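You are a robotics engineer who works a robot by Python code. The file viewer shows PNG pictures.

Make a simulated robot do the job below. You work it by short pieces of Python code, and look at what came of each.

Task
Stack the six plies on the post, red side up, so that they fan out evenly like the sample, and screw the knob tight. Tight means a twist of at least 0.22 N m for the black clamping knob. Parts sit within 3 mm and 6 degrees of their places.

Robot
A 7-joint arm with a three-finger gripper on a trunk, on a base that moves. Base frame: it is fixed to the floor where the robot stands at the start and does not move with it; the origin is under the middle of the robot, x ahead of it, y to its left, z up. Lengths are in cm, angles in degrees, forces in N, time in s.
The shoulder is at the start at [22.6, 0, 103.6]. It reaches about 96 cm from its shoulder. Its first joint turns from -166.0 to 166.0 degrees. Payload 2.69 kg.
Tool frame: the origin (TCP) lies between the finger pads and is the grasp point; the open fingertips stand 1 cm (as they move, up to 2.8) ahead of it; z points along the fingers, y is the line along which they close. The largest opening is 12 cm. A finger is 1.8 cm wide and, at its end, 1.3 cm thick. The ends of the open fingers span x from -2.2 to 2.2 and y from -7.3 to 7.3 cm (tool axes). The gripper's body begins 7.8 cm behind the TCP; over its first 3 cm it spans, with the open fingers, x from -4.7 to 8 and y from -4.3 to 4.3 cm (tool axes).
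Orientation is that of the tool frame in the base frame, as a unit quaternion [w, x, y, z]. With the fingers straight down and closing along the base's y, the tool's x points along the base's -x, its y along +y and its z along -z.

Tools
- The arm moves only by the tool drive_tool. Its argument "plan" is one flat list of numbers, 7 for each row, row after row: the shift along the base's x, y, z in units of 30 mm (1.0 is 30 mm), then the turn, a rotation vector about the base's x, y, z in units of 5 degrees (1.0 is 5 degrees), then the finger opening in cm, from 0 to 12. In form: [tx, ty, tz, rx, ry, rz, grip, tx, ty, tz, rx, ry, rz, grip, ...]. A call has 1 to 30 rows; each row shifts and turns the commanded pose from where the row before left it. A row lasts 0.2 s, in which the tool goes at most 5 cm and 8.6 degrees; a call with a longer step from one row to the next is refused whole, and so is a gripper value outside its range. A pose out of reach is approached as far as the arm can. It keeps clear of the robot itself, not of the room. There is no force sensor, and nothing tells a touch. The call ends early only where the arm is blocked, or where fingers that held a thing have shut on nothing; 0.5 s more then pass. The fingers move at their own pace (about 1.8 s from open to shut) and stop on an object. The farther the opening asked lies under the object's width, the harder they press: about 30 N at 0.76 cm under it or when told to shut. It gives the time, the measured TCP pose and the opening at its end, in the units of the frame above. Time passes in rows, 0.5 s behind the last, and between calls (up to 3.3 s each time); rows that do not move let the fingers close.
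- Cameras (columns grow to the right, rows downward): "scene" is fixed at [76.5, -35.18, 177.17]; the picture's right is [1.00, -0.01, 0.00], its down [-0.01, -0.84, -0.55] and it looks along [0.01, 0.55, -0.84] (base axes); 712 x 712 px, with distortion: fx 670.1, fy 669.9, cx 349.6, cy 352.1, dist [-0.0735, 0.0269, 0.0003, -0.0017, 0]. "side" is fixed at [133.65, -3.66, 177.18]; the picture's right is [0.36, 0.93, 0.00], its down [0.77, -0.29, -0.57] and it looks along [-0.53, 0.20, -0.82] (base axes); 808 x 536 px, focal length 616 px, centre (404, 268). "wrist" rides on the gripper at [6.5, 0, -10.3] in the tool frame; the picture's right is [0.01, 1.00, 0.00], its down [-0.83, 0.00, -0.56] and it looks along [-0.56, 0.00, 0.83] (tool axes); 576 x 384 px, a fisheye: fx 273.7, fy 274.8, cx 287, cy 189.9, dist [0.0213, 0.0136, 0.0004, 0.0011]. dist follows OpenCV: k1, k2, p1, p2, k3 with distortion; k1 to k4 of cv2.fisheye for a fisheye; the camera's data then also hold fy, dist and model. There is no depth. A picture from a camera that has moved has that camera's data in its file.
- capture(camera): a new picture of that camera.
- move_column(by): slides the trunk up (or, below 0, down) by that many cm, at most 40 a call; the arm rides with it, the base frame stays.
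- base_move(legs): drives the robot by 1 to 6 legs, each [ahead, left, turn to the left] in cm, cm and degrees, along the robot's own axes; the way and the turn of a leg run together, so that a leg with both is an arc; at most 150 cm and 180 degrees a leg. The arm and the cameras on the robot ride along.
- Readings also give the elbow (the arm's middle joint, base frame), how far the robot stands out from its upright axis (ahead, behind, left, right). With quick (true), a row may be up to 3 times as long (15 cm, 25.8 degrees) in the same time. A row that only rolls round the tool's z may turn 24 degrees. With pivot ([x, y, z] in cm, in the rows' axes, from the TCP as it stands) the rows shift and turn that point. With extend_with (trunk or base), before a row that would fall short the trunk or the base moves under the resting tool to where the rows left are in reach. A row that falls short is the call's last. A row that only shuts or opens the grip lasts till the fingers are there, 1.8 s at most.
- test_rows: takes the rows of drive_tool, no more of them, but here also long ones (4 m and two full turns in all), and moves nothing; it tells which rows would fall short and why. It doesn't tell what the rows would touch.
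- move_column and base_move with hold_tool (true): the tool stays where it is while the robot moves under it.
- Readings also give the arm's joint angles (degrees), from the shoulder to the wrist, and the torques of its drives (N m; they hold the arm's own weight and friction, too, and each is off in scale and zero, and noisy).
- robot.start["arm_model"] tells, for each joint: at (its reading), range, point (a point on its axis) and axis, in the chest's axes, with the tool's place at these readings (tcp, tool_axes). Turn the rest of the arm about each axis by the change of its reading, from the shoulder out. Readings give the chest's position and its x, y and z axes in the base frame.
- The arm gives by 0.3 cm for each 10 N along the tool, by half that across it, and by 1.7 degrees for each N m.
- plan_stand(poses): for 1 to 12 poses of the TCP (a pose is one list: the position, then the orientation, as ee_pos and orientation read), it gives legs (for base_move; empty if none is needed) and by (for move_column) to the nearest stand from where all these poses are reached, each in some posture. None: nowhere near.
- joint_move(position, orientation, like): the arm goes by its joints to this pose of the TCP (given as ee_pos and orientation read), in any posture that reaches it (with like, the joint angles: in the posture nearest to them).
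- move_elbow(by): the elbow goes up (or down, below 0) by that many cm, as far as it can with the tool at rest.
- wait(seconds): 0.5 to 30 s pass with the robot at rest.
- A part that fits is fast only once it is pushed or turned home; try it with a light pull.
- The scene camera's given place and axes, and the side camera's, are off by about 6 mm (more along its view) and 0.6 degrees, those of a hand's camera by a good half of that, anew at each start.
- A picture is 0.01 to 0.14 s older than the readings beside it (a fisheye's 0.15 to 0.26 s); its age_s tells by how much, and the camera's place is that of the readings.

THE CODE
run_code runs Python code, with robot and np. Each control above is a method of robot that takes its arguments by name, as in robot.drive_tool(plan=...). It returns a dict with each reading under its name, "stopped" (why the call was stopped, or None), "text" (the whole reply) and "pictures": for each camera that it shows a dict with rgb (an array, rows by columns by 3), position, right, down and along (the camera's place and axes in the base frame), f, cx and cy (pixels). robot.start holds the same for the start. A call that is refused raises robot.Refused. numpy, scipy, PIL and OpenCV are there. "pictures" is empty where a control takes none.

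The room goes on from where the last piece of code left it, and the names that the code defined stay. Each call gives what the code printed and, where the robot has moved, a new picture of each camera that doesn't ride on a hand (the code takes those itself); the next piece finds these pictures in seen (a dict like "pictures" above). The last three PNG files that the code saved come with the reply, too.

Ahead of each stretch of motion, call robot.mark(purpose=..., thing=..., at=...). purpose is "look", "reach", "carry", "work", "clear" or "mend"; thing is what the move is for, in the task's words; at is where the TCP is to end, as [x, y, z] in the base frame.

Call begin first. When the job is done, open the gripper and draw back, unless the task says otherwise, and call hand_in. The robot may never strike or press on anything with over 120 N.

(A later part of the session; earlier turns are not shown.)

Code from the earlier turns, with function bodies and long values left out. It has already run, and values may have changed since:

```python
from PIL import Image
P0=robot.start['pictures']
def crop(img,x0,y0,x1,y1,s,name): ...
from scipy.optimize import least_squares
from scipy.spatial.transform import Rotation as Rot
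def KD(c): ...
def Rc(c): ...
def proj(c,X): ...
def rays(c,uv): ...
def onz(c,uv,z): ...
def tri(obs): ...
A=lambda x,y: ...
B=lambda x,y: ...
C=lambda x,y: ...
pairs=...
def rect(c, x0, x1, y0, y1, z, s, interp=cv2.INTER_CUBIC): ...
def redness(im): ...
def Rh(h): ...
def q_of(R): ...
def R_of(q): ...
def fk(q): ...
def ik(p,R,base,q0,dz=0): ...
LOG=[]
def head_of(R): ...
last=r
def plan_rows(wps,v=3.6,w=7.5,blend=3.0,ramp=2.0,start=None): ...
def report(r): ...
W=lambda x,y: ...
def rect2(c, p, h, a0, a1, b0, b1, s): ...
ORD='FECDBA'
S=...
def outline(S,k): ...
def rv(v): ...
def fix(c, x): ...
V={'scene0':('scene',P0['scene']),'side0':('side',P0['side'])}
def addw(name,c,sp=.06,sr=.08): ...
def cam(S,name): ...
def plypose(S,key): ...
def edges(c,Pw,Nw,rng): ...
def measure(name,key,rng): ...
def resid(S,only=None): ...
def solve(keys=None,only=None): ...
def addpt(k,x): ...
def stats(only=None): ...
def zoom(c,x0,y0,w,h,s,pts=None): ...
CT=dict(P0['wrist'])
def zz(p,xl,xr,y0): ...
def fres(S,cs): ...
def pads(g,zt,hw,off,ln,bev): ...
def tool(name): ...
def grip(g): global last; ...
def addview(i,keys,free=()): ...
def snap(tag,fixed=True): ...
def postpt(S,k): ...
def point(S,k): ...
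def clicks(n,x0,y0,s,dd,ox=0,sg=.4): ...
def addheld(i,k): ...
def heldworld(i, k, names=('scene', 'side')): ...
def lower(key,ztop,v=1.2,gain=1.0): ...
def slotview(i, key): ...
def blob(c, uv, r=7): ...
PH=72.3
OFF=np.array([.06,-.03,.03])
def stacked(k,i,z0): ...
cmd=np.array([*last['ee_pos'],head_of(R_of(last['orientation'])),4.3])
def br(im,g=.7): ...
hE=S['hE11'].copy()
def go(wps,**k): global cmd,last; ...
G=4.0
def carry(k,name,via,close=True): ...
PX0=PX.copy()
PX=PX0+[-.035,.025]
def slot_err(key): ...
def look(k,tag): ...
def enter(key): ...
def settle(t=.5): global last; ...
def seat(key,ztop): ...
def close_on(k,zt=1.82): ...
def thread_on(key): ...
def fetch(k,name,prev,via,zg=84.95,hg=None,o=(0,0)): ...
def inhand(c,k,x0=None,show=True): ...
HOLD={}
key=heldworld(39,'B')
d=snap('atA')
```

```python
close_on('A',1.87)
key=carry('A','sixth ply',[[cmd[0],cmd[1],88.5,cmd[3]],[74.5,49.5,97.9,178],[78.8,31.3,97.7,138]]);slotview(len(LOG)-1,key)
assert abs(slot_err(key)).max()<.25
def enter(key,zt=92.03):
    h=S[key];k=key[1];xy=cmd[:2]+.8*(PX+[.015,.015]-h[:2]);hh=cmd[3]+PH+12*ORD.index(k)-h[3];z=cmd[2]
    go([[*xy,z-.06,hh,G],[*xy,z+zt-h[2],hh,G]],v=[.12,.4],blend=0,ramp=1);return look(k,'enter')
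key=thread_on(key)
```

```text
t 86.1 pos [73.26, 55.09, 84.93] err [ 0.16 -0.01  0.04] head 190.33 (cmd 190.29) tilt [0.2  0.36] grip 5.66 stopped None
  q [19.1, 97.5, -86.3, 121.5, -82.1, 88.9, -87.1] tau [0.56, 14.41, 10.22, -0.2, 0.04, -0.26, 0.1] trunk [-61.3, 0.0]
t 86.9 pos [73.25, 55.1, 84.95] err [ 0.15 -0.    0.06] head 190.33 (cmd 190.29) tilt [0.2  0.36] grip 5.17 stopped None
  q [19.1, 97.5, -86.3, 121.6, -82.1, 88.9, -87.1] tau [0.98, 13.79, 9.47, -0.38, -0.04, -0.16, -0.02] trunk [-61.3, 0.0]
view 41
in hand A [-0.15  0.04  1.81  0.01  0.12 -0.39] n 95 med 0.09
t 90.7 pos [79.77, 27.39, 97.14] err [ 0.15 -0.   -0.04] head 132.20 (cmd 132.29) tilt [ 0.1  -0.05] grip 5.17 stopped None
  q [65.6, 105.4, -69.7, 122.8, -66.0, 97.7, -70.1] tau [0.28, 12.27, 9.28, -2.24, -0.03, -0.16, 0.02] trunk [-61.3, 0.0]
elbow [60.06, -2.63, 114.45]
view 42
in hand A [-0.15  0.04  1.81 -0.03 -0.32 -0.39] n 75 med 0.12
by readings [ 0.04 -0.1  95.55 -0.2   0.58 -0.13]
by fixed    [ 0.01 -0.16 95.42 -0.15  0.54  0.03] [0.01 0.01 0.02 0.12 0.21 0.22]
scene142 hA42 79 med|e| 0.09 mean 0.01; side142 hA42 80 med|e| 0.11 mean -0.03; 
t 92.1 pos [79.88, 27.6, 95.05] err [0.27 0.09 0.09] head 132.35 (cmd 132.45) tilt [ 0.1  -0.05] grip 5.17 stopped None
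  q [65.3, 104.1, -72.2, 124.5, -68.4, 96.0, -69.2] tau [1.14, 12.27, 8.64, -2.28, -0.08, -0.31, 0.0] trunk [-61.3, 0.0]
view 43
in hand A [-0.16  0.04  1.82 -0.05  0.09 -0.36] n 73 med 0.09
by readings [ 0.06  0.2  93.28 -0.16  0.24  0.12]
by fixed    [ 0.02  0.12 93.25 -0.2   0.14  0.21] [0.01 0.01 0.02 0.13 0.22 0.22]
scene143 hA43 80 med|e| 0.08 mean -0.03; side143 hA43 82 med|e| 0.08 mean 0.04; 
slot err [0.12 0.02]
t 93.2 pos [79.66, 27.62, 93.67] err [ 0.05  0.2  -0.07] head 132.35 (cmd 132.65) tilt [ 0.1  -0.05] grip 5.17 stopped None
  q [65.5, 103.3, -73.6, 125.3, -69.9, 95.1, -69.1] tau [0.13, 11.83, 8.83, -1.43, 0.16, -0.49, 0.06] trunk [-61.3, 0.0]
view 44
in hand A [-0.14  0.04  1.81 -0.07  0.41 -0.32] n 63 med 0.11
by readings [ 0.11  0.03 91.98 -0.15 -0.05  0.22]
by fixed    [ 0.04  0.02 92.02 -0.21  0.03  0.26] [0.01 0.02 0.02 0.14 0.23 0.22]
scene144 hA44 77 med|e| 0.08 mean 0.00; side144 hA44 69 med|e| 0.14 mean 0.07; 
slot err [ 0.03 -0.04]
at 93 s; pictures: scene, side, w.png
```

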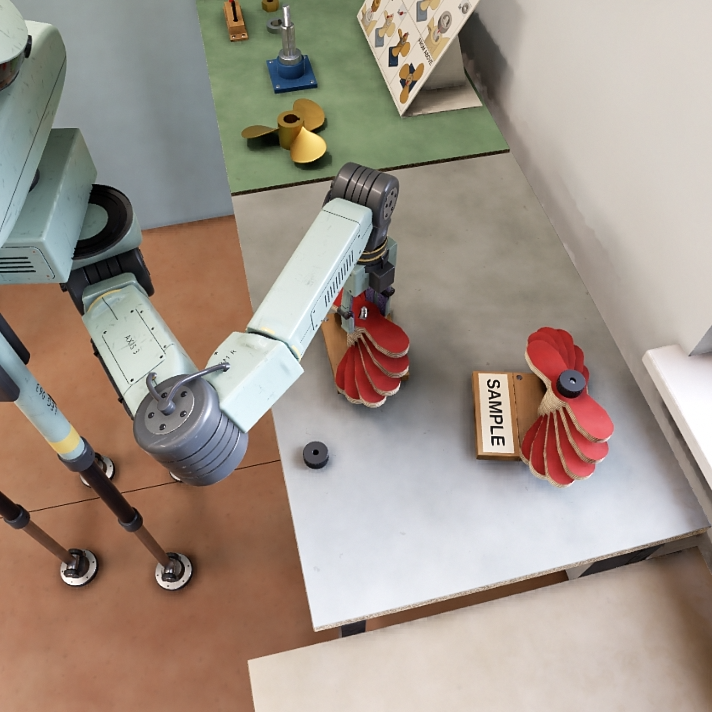

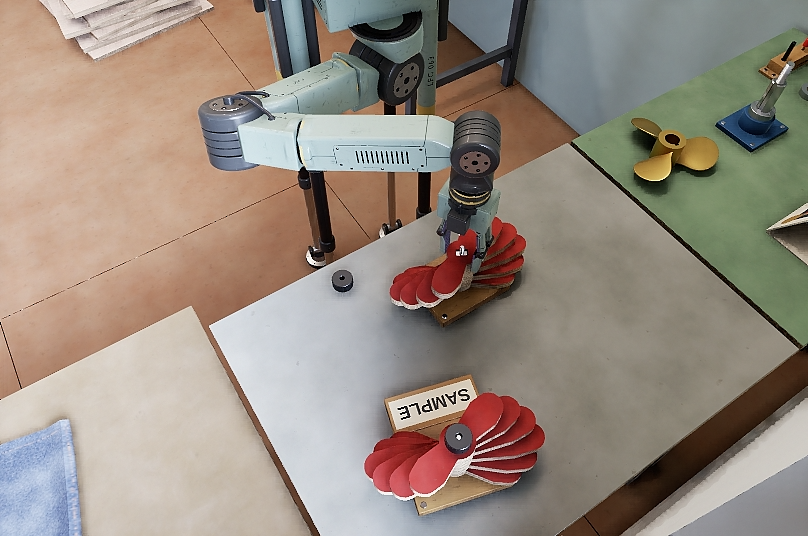

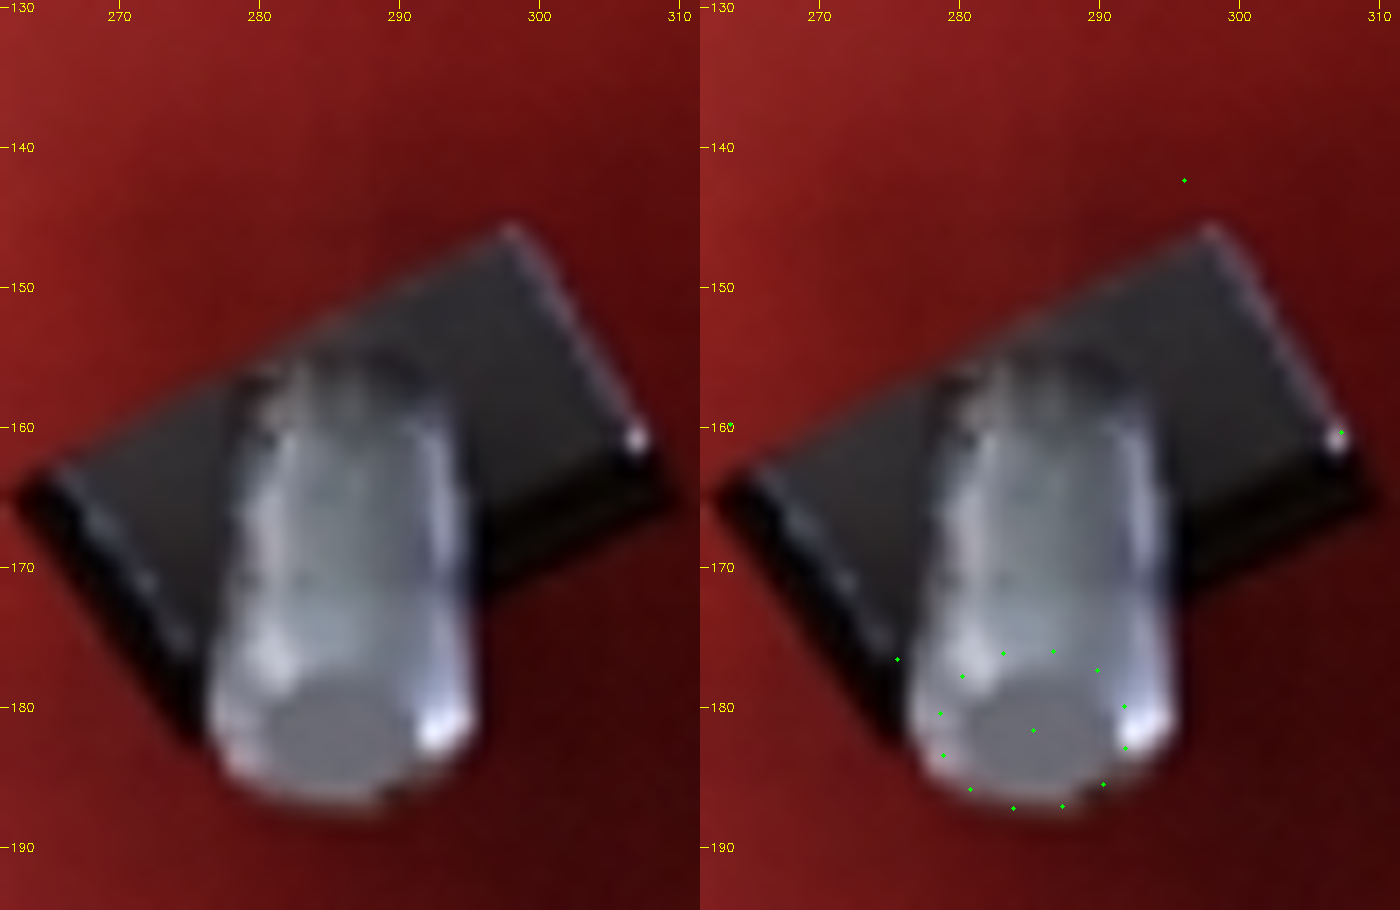

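```python
c11=cam(S,'w11');S['hE11']=hE.copy();solve(['nw11'],only=['w11']);c11=cam(S,'w11')
X,e=tri([(c11,W(446,152)),(cam(S,'scene0'),pairs['knob'][0]),(cam(S,'side0'),pairs['knob'][1]),(cam(S,'w0'),W(637,227))]);print(X,e,S['xknob'],S['xsknob'])
def ring(p,r,n=36):
    t=np.linspace(0,2*np.pi,n,endpoint=False);return np.array(p)+r*np.c_[np.cos(t),np.sin(t),0*t]
pts=np.vstack([ring(X,1.8),ring(X,.45,12),ring([X[0],X[1],81.74],1.8)])
Image.fromarray(br(np.hstack([zoom(c11,148,27,70,66,12),zoom(c11,148,27,70,66,12,proj(c11,pts))]))).save('a.png')
Image.fromarray(br(np.hstack([zoom(P0['scene'],296,436,40,40,14,proj(cam(S,'scene0'),pts)),zoom(P0['side'],322,261,40,40,14,proj(cam(S,'side0'),pts)),zoom(P0['scene'],551,364,40,40,14)]))).save('b.png')
wp=[[cmd[0]-.2,cmd[1]-.5,97.7,cmd[3],6.8],[73.5,11,96.5,158,6],[X[0],X[1],92,165,6],[X[0],X[1],85.25,165,6]]
rows,Q=plan_rows(wp);print(robot.test_rows(plan=[float(x) for x in rows.ravel()])['text'])
```

```text
[72.24  7.55 83.82] [0.04789916633684385, 0.01981480200591454, 0.01871401878864641, 0.025837787049506643] [72.25  7.56 83.77] [109.75  13.59  93.94]
every row is in reach
at 93 s; pictures: scene, side, a.png, b.png
```

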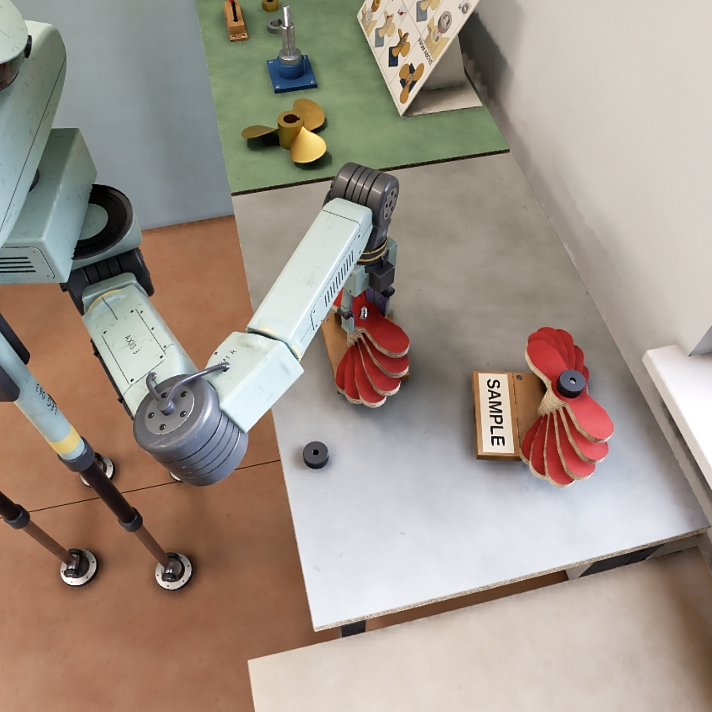

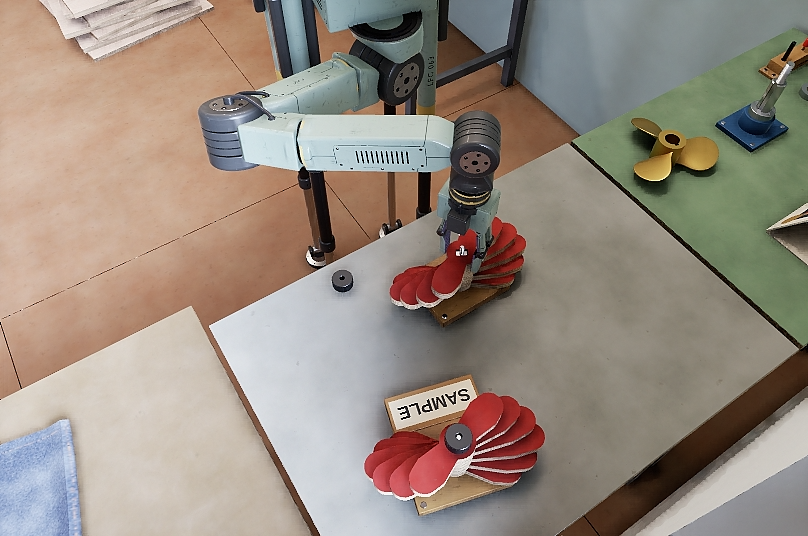

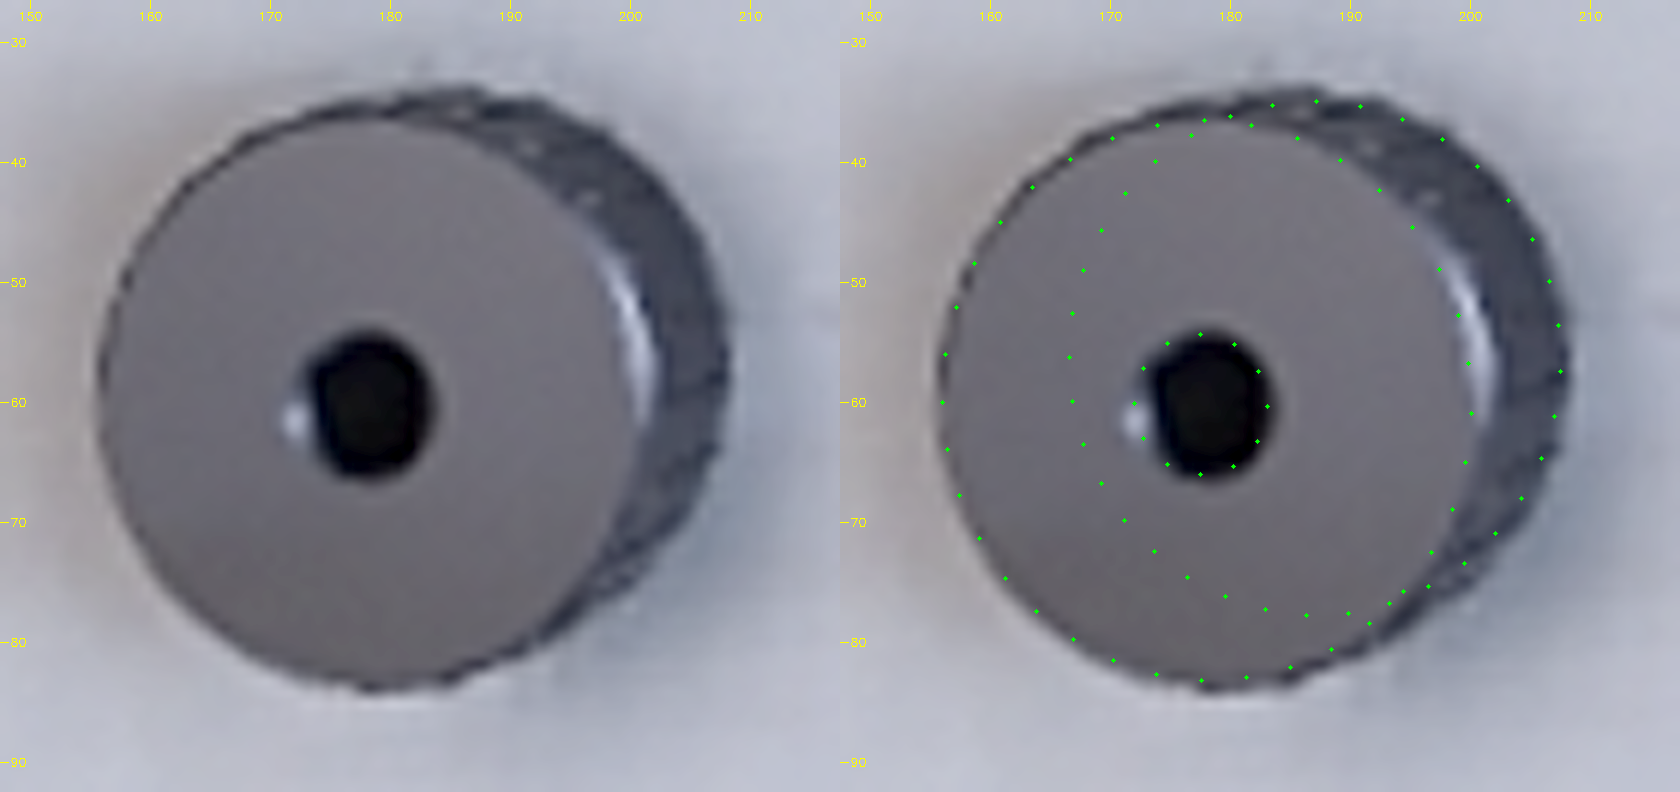

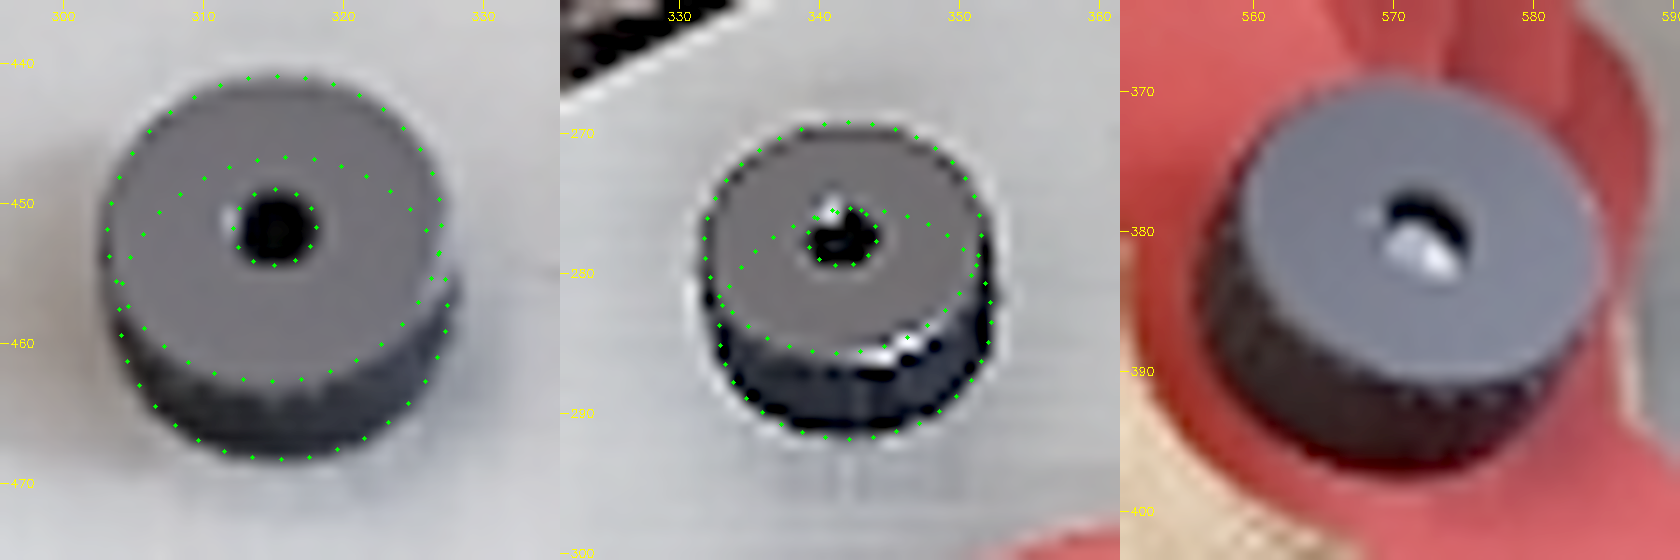

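```python
KN=np.array([72.24,7.55,83.78])
robot.mark(purpose='clear',thing='sixth ply',at=[float(v) for v in cmd[:3]]);grip(6.6)
robot.mark(purpose='reach',thing='knob',at=[72.24,7.55,85.3])
go([[cmd[0]-.1,cmd[1]-.5,97.7,cmd[3],6.6],[73.6,11.2,96.3,158,5.8],[*KN[:2],91,165,5.5],[*KN[:2],85.35,165,5.5]],v=[2.8,3.6,3,1.4],blend=4)
d=snap('atK');print(last['elbow']);stacked('A',len(LOG)-1,92.0)
ct=fix(CT,S['wrist']);Image.fromarray(br(zoom(d['w'],215,105,145,115,9,proj(ct,np.vstack([ring([0,0,1.55],1.8),ring([0,0,1.55],.45,12)]))))).save('a.png')
```

```text
t 94.0 pos [79.81, 27.48, 93.78] err [0.2  0.06 0.04] head 132.61 (cmd 132.65) tilt [0.26 0.01] grip 6.54 stopped None
  q [65.5, 103.2, -73.7, 125.4, -70.0, 95.1, -69.4] tau [0.28, 12.73, 8.66, -2.28, -0.03, -0.2, 0.01] trunk [-61.3, 0.0]
t 97.5 pos [72.14, 7.89, 85.5] err [-0.1   0.34  0.15] head 164.83 (cmd 165.00) tilt [0.06 0.45] grip 5.67 stopped None
  q [100.4, 92.1, -81.5, 132.3, -82.5, 94.5, -132.0] tau [0.73, 12.21, 9.08, -0.06, 0.03, -0.24, -0.02] trunk [-61.3, 0.0]
view 45
[40.31, -8.75, 105.17]
on post A [ 0.03  0.02 91.97  0.14  0.25 -0.1 ] [0.01 0.01 0.02 0.09 0.38 0.34] [91, 97]
at 97 s; pictures: scene, side, w.png, a.png
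```

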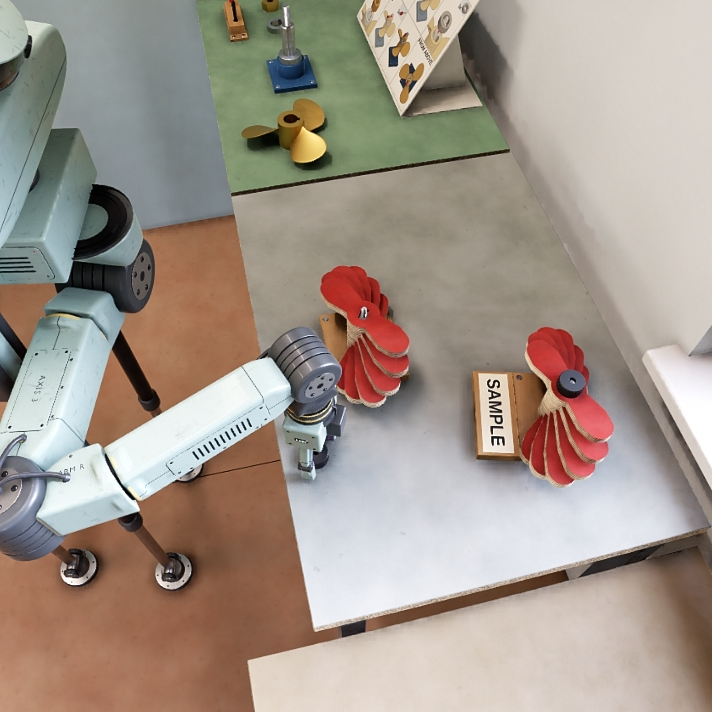

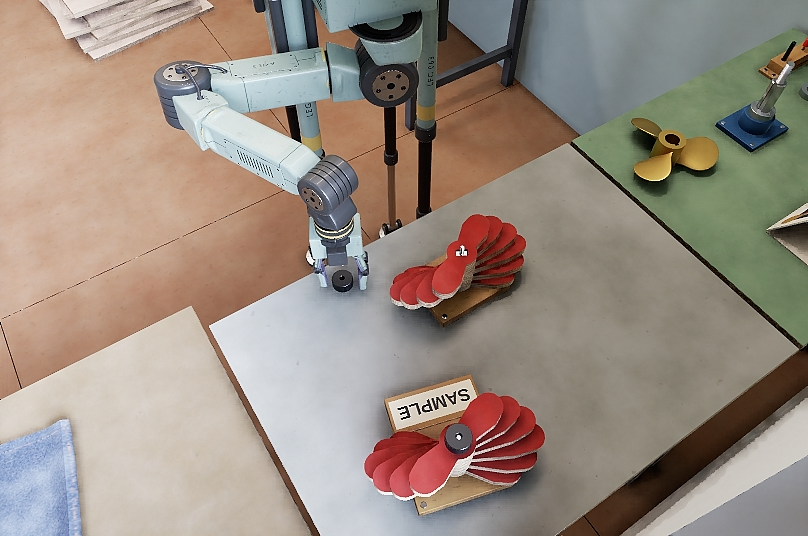

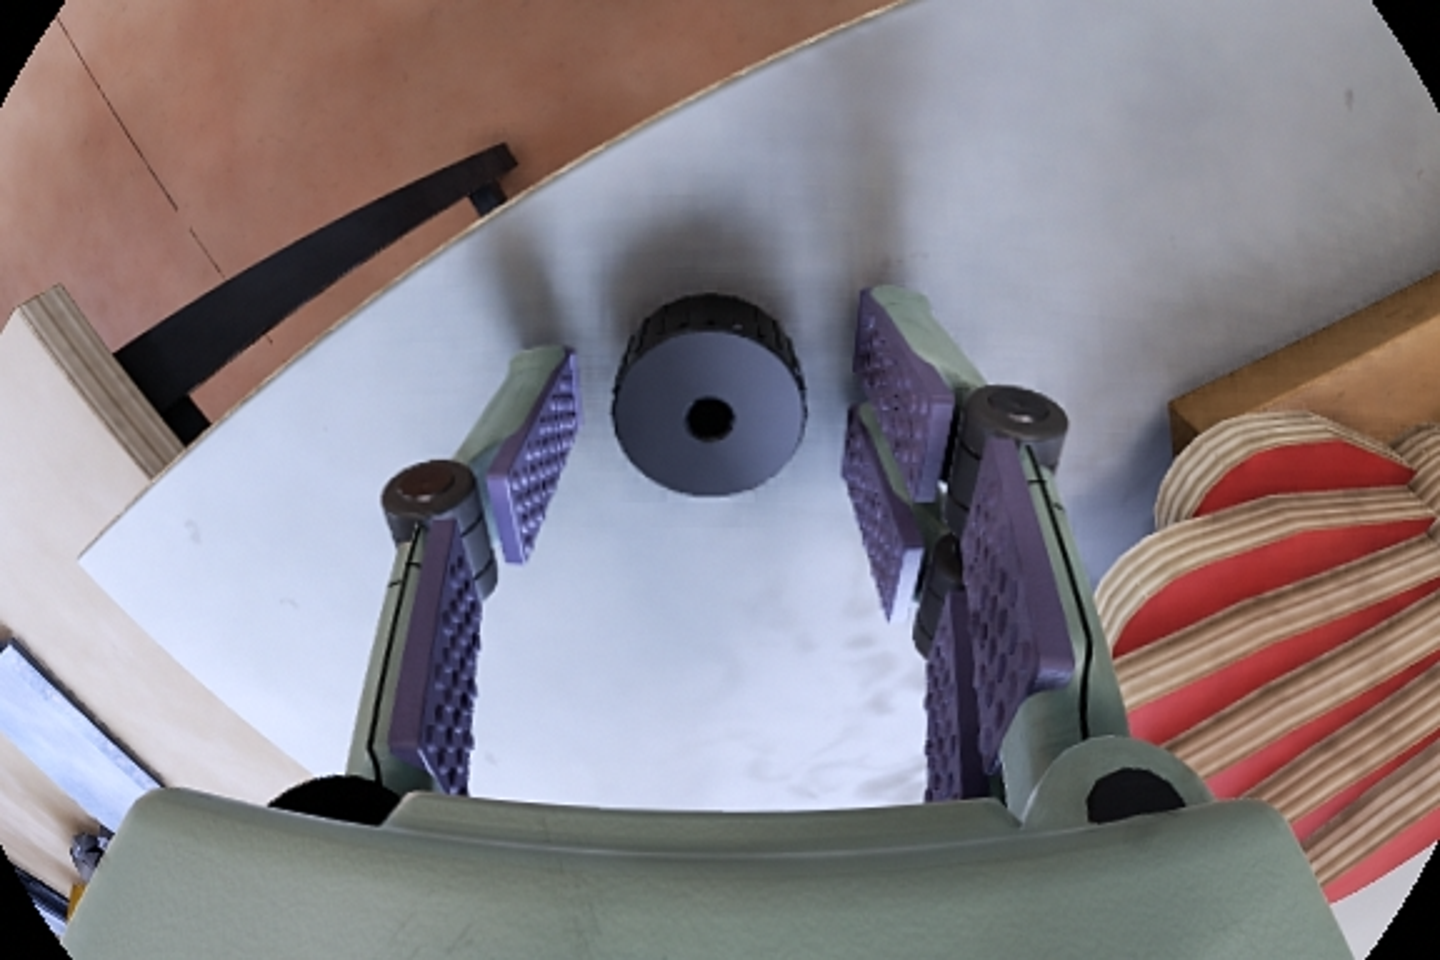

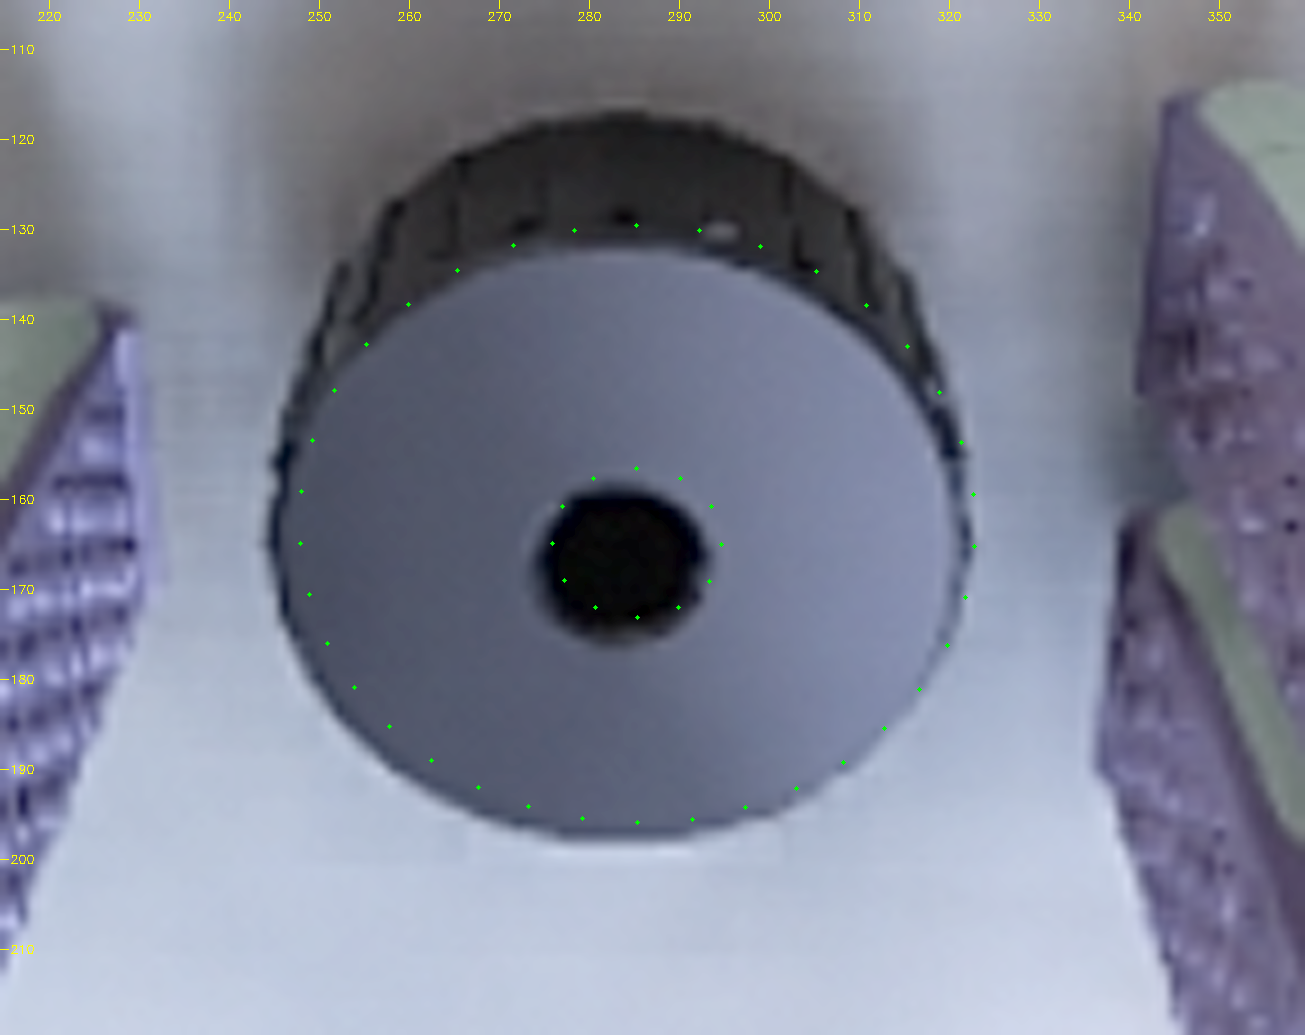

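```python
dl=Rh(cmd[3])@np.array([-.11,-.04,.05]);go([[*(cmd[:3]+dl),cmd[3],4.3]],v=.3,ramp=1)
GK=2.7;grip(GK);d=snap('gripK')
def holepx(c,uv,r=14):
    g=c['rgb'].astype(float).mean(2)
    for _ in range(3):
        x,y=int(round(uv[0])),int(round(uv[1]));p=g[y-r:y+r+1,x-r:x+r+1];yy,xx=np.mgrid[-r:r+1,-r:r+1];m=np.hypot(xx,yy)<=r
        hi_=np.percentile(p[m],75);lo_=np.percentile(p[m],10);w=np.clip(((hi_+lo_)/2-p)/(hi_-lo_)*3+.5,0,1)*m
        uv=np.array([x+(w*xx).sum()/w.sum(),y+(w*yy).sum()/w.sum()])
    return uv,w.sum()
uv,ar=holepx(d['w'],(285,165));print(uv,ar)
for z in(1.45,1.55,1.65,1.75): print(onz(ct,uv,z))
Image.fromarray(br(zoom(d['w'],215,105,145,115,9,proj(ct,np.vstack([ring([0,0,1.55],1.8),ring([0,0,1.55],.45,12)]))))).save('w.png')
```

```text
t 98.8 pos [72.24, 7.72, 85.45] err [-0.1   0.24  0.15] head 164.83 (cmd 165.00) tilt [0.06 0.45] grip 4.27 stopped None
  q [100.2, 92.1, -81.6, 131.8, -82.5, 94.5, -132.3] tau [0.93, 12.75, 8.68, 0.2, 0.07, -0.15, 0.01] trunk [-61.3, 0.0]
t 99.8 pos [72.24, 7.71, 85.46] err [-0.1   0.23  0.16] head 164.83 (cmd 165.00) tilt [0.17 0.44] grip 3.76 stopped None
  q [100.2, 92.2, -81.5, 131.8, -82.5, 94.5, -132.3] tau [0.5, 12.84, 9.15, -0.33, 0.07, -0.12, -0.02] trunk [-61.3, 0.0]
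view 46
[286.02 164.18] 271.48
[[0.1  0.04 1.45]]
[[0.04 0.04 1.55]]
[[-0.01  0.03  1.65]]
[[-0.07  0.03  1.75]]
at 100 s; pictures: scene, side, w.png
```

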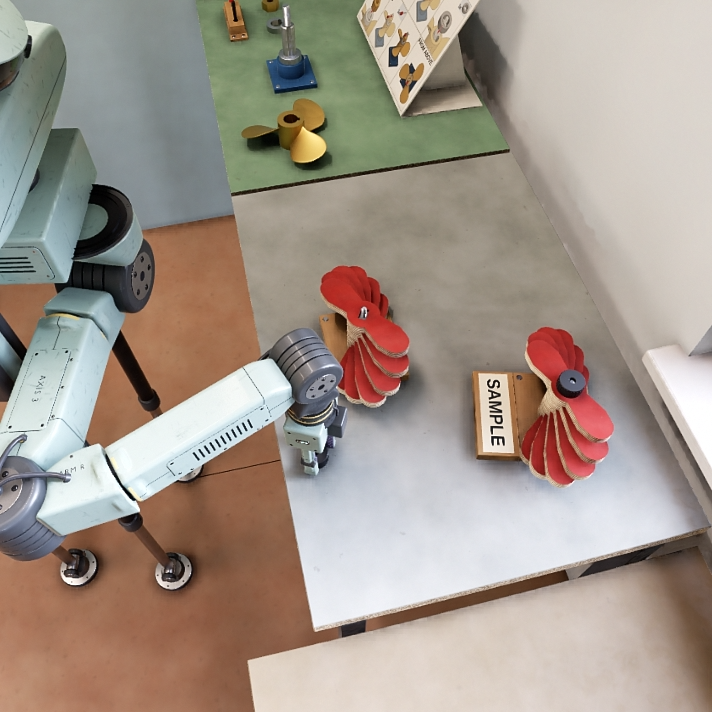

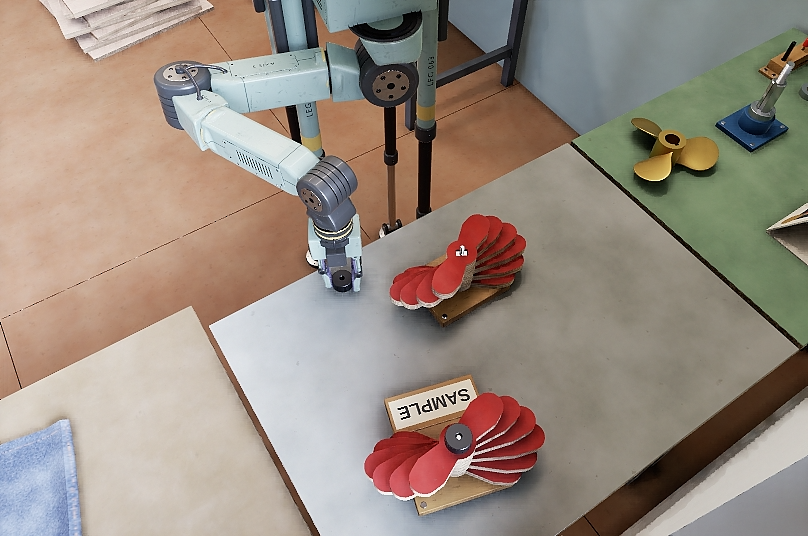

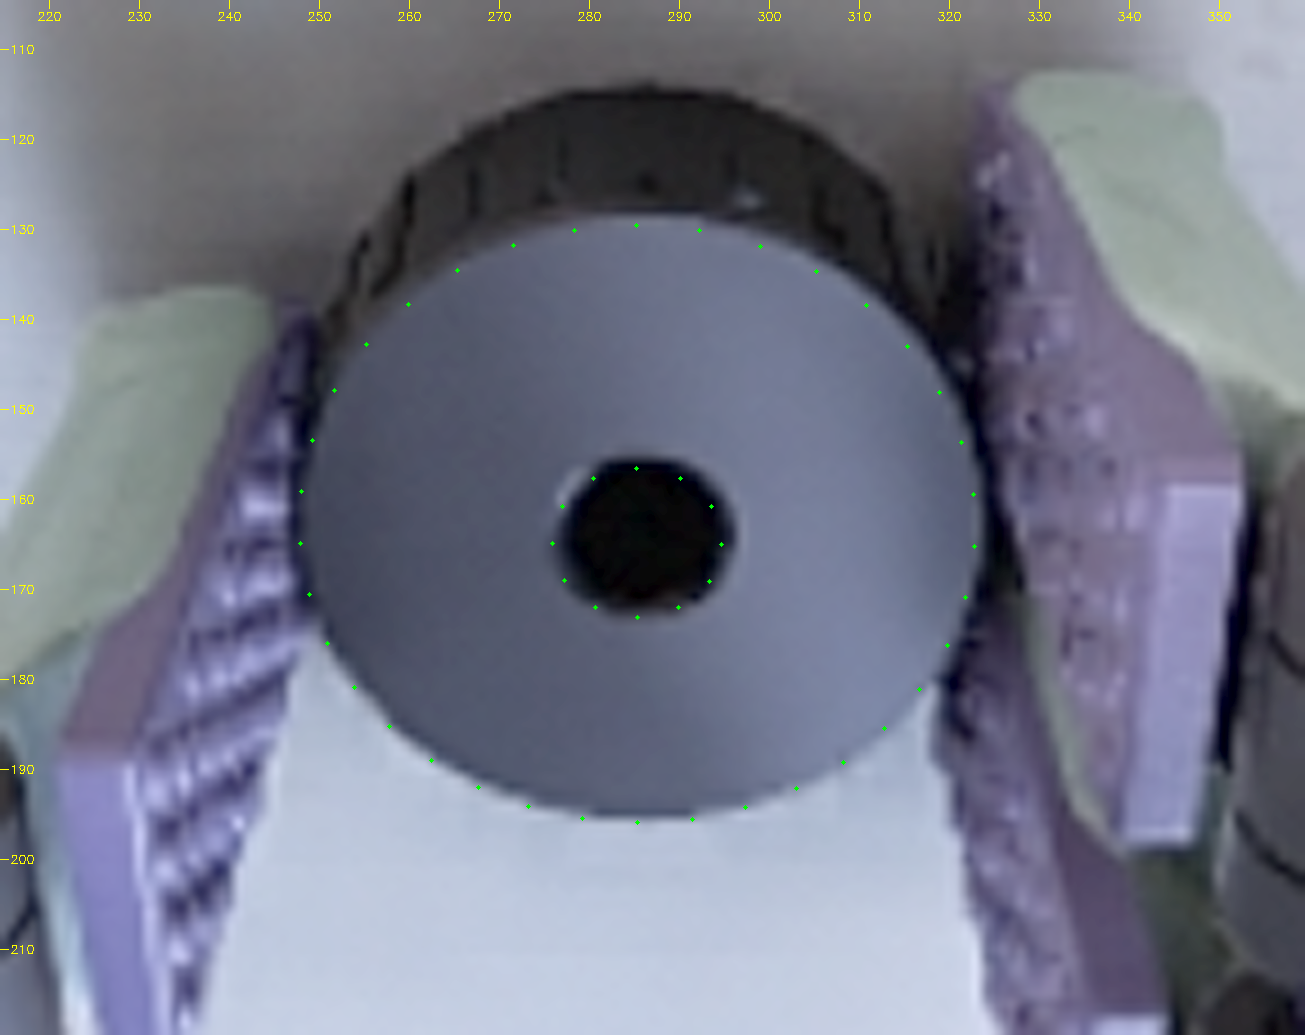

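```python
KH=np.array([0,.03,1.65]);H0=226.
tg=np.r_[PX+[.015,.015],95.95]-Rh(H0)@KH-OFF
wp=[[cmd[0],cmd[1],88.5,cmd[3],GK],[74,12.5,98.2,181,GK],[78.8,24.5,98.1,219,GK],[*tg,H0,GK]]
kw=dict(v=[1.5,3.2,3.2,2.0],blend=4,w=7)
rows,Q=plan_rows(wp,**kw);t=robot.test_rows(plan=[float(x) for x in rows.ravel()]+[0,0,-.1,0,0,-16,GK]*4);print(t['text'])
assert 'every row' in t['text']
robot.mark(purpose='carry',thing='knob',at=[float(tg[0]),float(tg[1]),96.8])
go(wp,**kw);d=snap('overK');print(last['text'])
def knobview(i,P):
    pts=np.vstack([ring(P,1.8,24),ring(P,.45,8),ring(np.array(P)-[0,0,2],1.8,24)]);ims=[]
    for n in('scene','side'):
        c=cam(S,n+'0');u,v=proj(c,P)[0];ims.append(np.hstack([zoom(LOG[i][n],int(u)-22,int(v)-18,45,45,12,p) for p in(None,proj(c,pts))]))
    Image.fromarray(br(np.vstack(ims))).save('a.png')
print(holepx(d['w'],(285,165)));knobview(len(LOG)-1,np.r_[PX+[.015,.015],95.95])
```

```text
every row is in reach
t 103.3 pos [79.79, 27.34, 97.62] err [0.   0.03 0.05] head 226.05 (cmd 226.00) tilt [0.02 0.26] grip 3.76 stopped None
  q [65.1, 104.9, -68.8, 122.2, -65.7, 99.0, -163.7] tau [0.1, 12.51, 8.79, -2.79, 0.12, -0.03, 0.02] trunk [-61.3, 0.0]
view 47
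clock: 103.3
ee_pos: [79.79, 27.34, 97.62]
orientation: [0.001, -0.391, 0.92, 0.002]
gripper_width: 3.76
joint angles: [65.1, 104.9, -68.8, 122.2, -65.7, 99.0, -163.7]
joint torques: [0.1, 12.51, 8.79, -2.79, 0.12, -0.03, 0.02]
elbow: [60.42, -2.51, 114.01]
joints allow a turn about the tool's z of: [80.0, -10.0]
trunk travel left (down, up): [-61.3, 0.0]
robot x, y, heading: [20.53, 27.29, 0.6]
stands out: [64.5, 30.6, 30.6, 36.6]
chest position: [32.83, 27.07, 103.52]
chest axes: [[1.0, 0.0083, 0.0001], [-0.0083, 1.0, 0.0], [-0.0001, 0.0, 1.0]]
(array([285.47, 163.46]), np.float64(258.04819277108436))
at 103 s; pictures: scene, side, w.png, a.png
```

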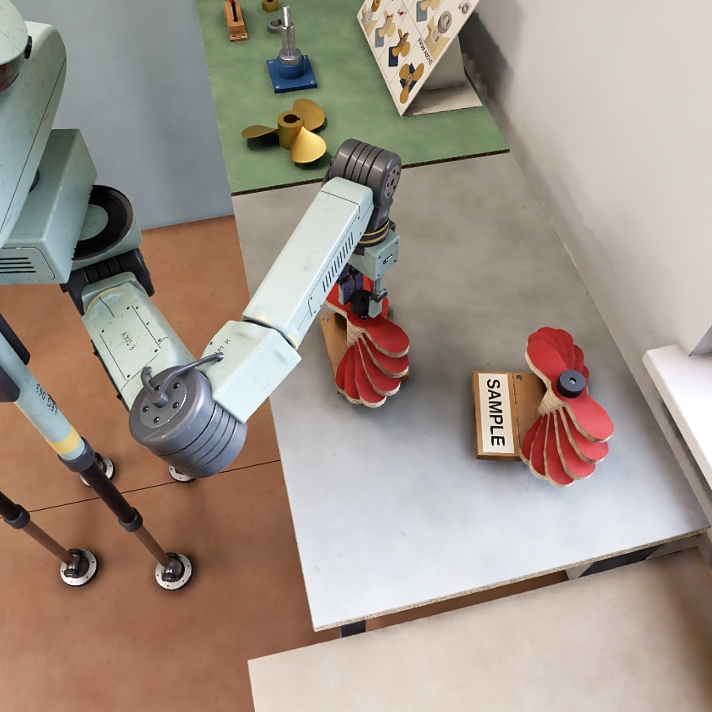

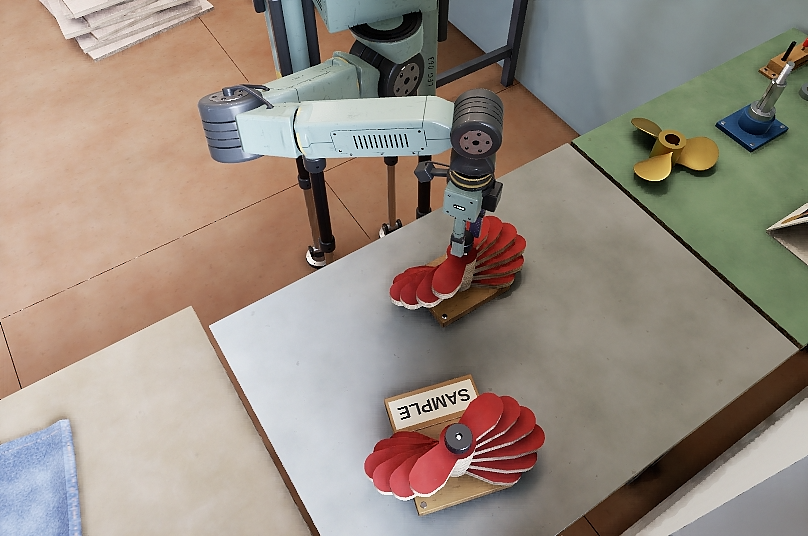

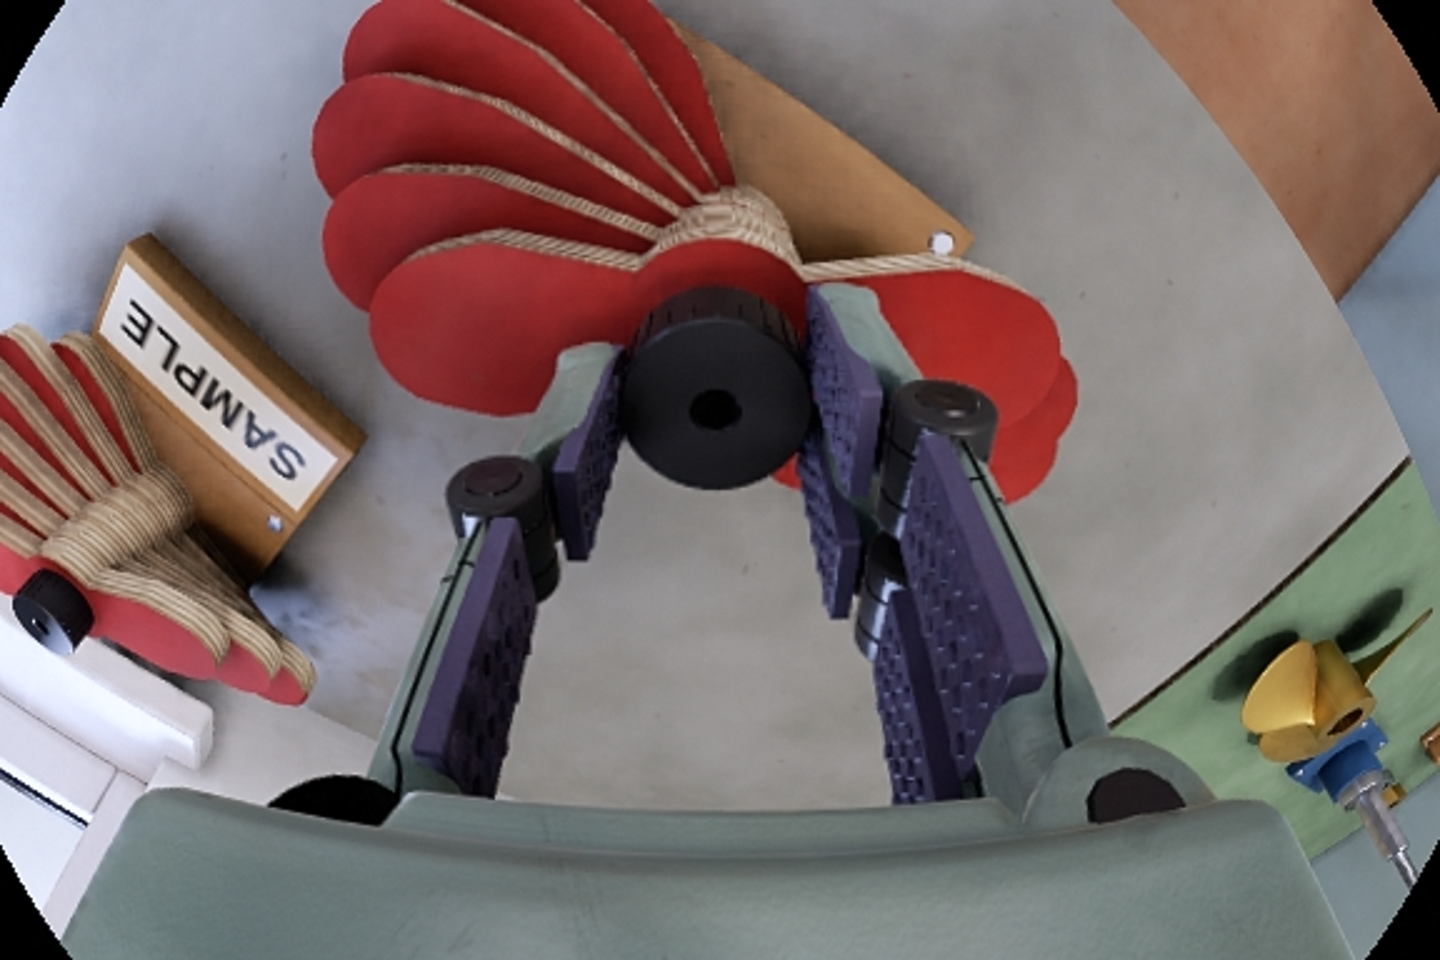

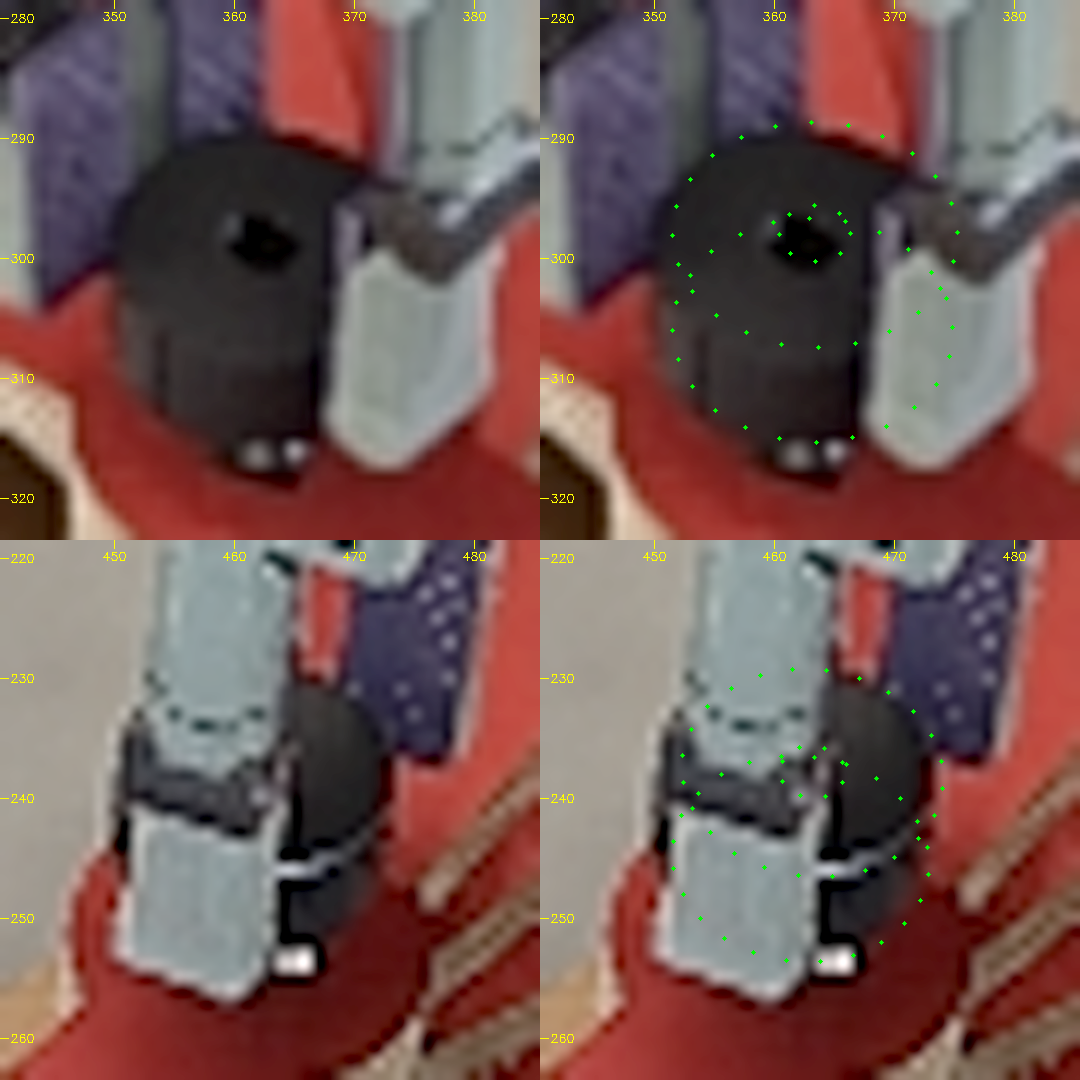

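```python
for k,z in zip(ORD,84.94+1.407*np.arange(6)): stacked(k,45,z)
def tool_vs_stack(i,keys=('sA','sB','sD','sC')):
    n='w%d'%i
    if n not in V: addw(n,LOG[i]['w'],.2,.2)
    for rng in(4,2,1.2):
        for k in keys: measure(n,k,rng)
        solve(['n'+n],only=[n])
    p,R=tool(n);stats([n]);kb=p+R@KH;print('\n knob top vs stud',kb-np.r_[SX,0],'tilt',np.degrees(R[:2,2]),'head %.2f'%head_of(R));return kb
SX=PX0+[-.015,.025]
kb=tool_vs_stack(47)
print(onz(cam(S,'scene0'),[362.4,298.7],kb[2])-np.r_[SX,0])
# mean place of the hand camera in the tool frame, by all readings
E=np.array([R_of(d['r']['orientation']).T@(d['w']['position']-np.array(d['r']['ee_pos'])) for d in LOG]);print(E.mean(0),E.std(0))
Rm=np.mean([Rc(d['w'])@R_of(d['r']['orientation']) for d in LOG],0);print(np.degrees(Rot.from_matrix(Rm.T@Rc(CT)).as_rotvec()))
C2=dict(CT);C2['position']=E.mean(0);C2['right'],C2['down'],C2['along']=Rm;c2=fix(C2,S['wrist']);print('knob in true tool frame',c2['position']+Rc(c2).T@Rc(ct)@(KH-ct['position']))
```

```text
on post F [ 0.03  0.03 84.95 -0.12 -0.15 -0.17] [0.02 0.04 0.05 0.18 0.65 1.18] [21, 32]
on post E [-0.03  0.03 86.41 -0.24  0.03  1.91] [0.02 0.04 0.05 0.12 0.33 1.2 ] [24, 44]
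on post C [ 0.03 -0.05 87.78  0.02 -0.16  0.24] [0.02 0.03 0.04 0.1  0.14 0.9 ] [27, 43]
on post D [ 0.    0.05 89.1  -0.43  0.04 -0.46] [0.02 0.03 0.05 0.12 0.29 0.83] [30, 38]
on post B [ 0.01  0.   90.57  0.27  0.24 -0.46] [0.02 0.03 0.04 0.13 0.48 0.77] [43, 46]
on post A [ 0.03  0.02 91.97  0.13  0.26 -0.11] [0.01 0.01 0.02 0.09 0.38 0.34] [91, 97]
w47 sA 51 med|e| 0.13 mean -0.06; w47 sB 35 med|e| 0.17 mean -0.01; w47 sD 28 med|e| 0.28 mean 0.02; w47 sC 16 med|e| 0.16 mean -0.03; 
 knob top vs stud [-0.2  -0.14 96.  ] tilt [-0.05 -0.12] head 225.53
[[-0.16 -0.16 96.  ]]
[  6.44  -0.02 -10.31] [0.09 0.07 0.1 ]
[ 0.02 -0.    0.11]
knob in true tool frame [-0.06 -0.    1.64]
at 103 s; pictures: none, as the robot has not moved
```

```python
go([[cmd[0]+.15,cmd[1]+.13,cmd[2]-.38,cmd[3],GK]],v=.25,ramp=1);d=snap('tipK');kb=tool_vs_stack(len(LOG)-1);knobview(len(LOG)-1,np.r_[SX,kb[2]])
```

```text
t 104.1 pos [79.99, 27.42, 97.2] err [ 0.05 -0.02  0.01] head 226.05 (cmd 226.00) tilt [-0.04  0.11] grip 3.76 stopped None
  q [64.8, 104.7, -69.4, 122.1, -66.3, 98.7, -163.7] tau [0.47, 12.59, 8.92, -2.63, -0.01, -0.15, -0.02] trunk [-61.3, 0.0]
view 48
w48 sA 53 med|e| 0.16 mean -0.08; w48 sB 33 med|e| 0.11 mean -0.00; w48 sD 30 med|e| 0.33 mean 0.03; w48 sC 13 med|e| 0.26 mean 0.25; 
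 knob top vs stud [-0.02 -0.02 95.66] tilt [-0.15 -0.1 ] head 225.85
at 104 s; pictures: scene, side, w.png, a.png
```

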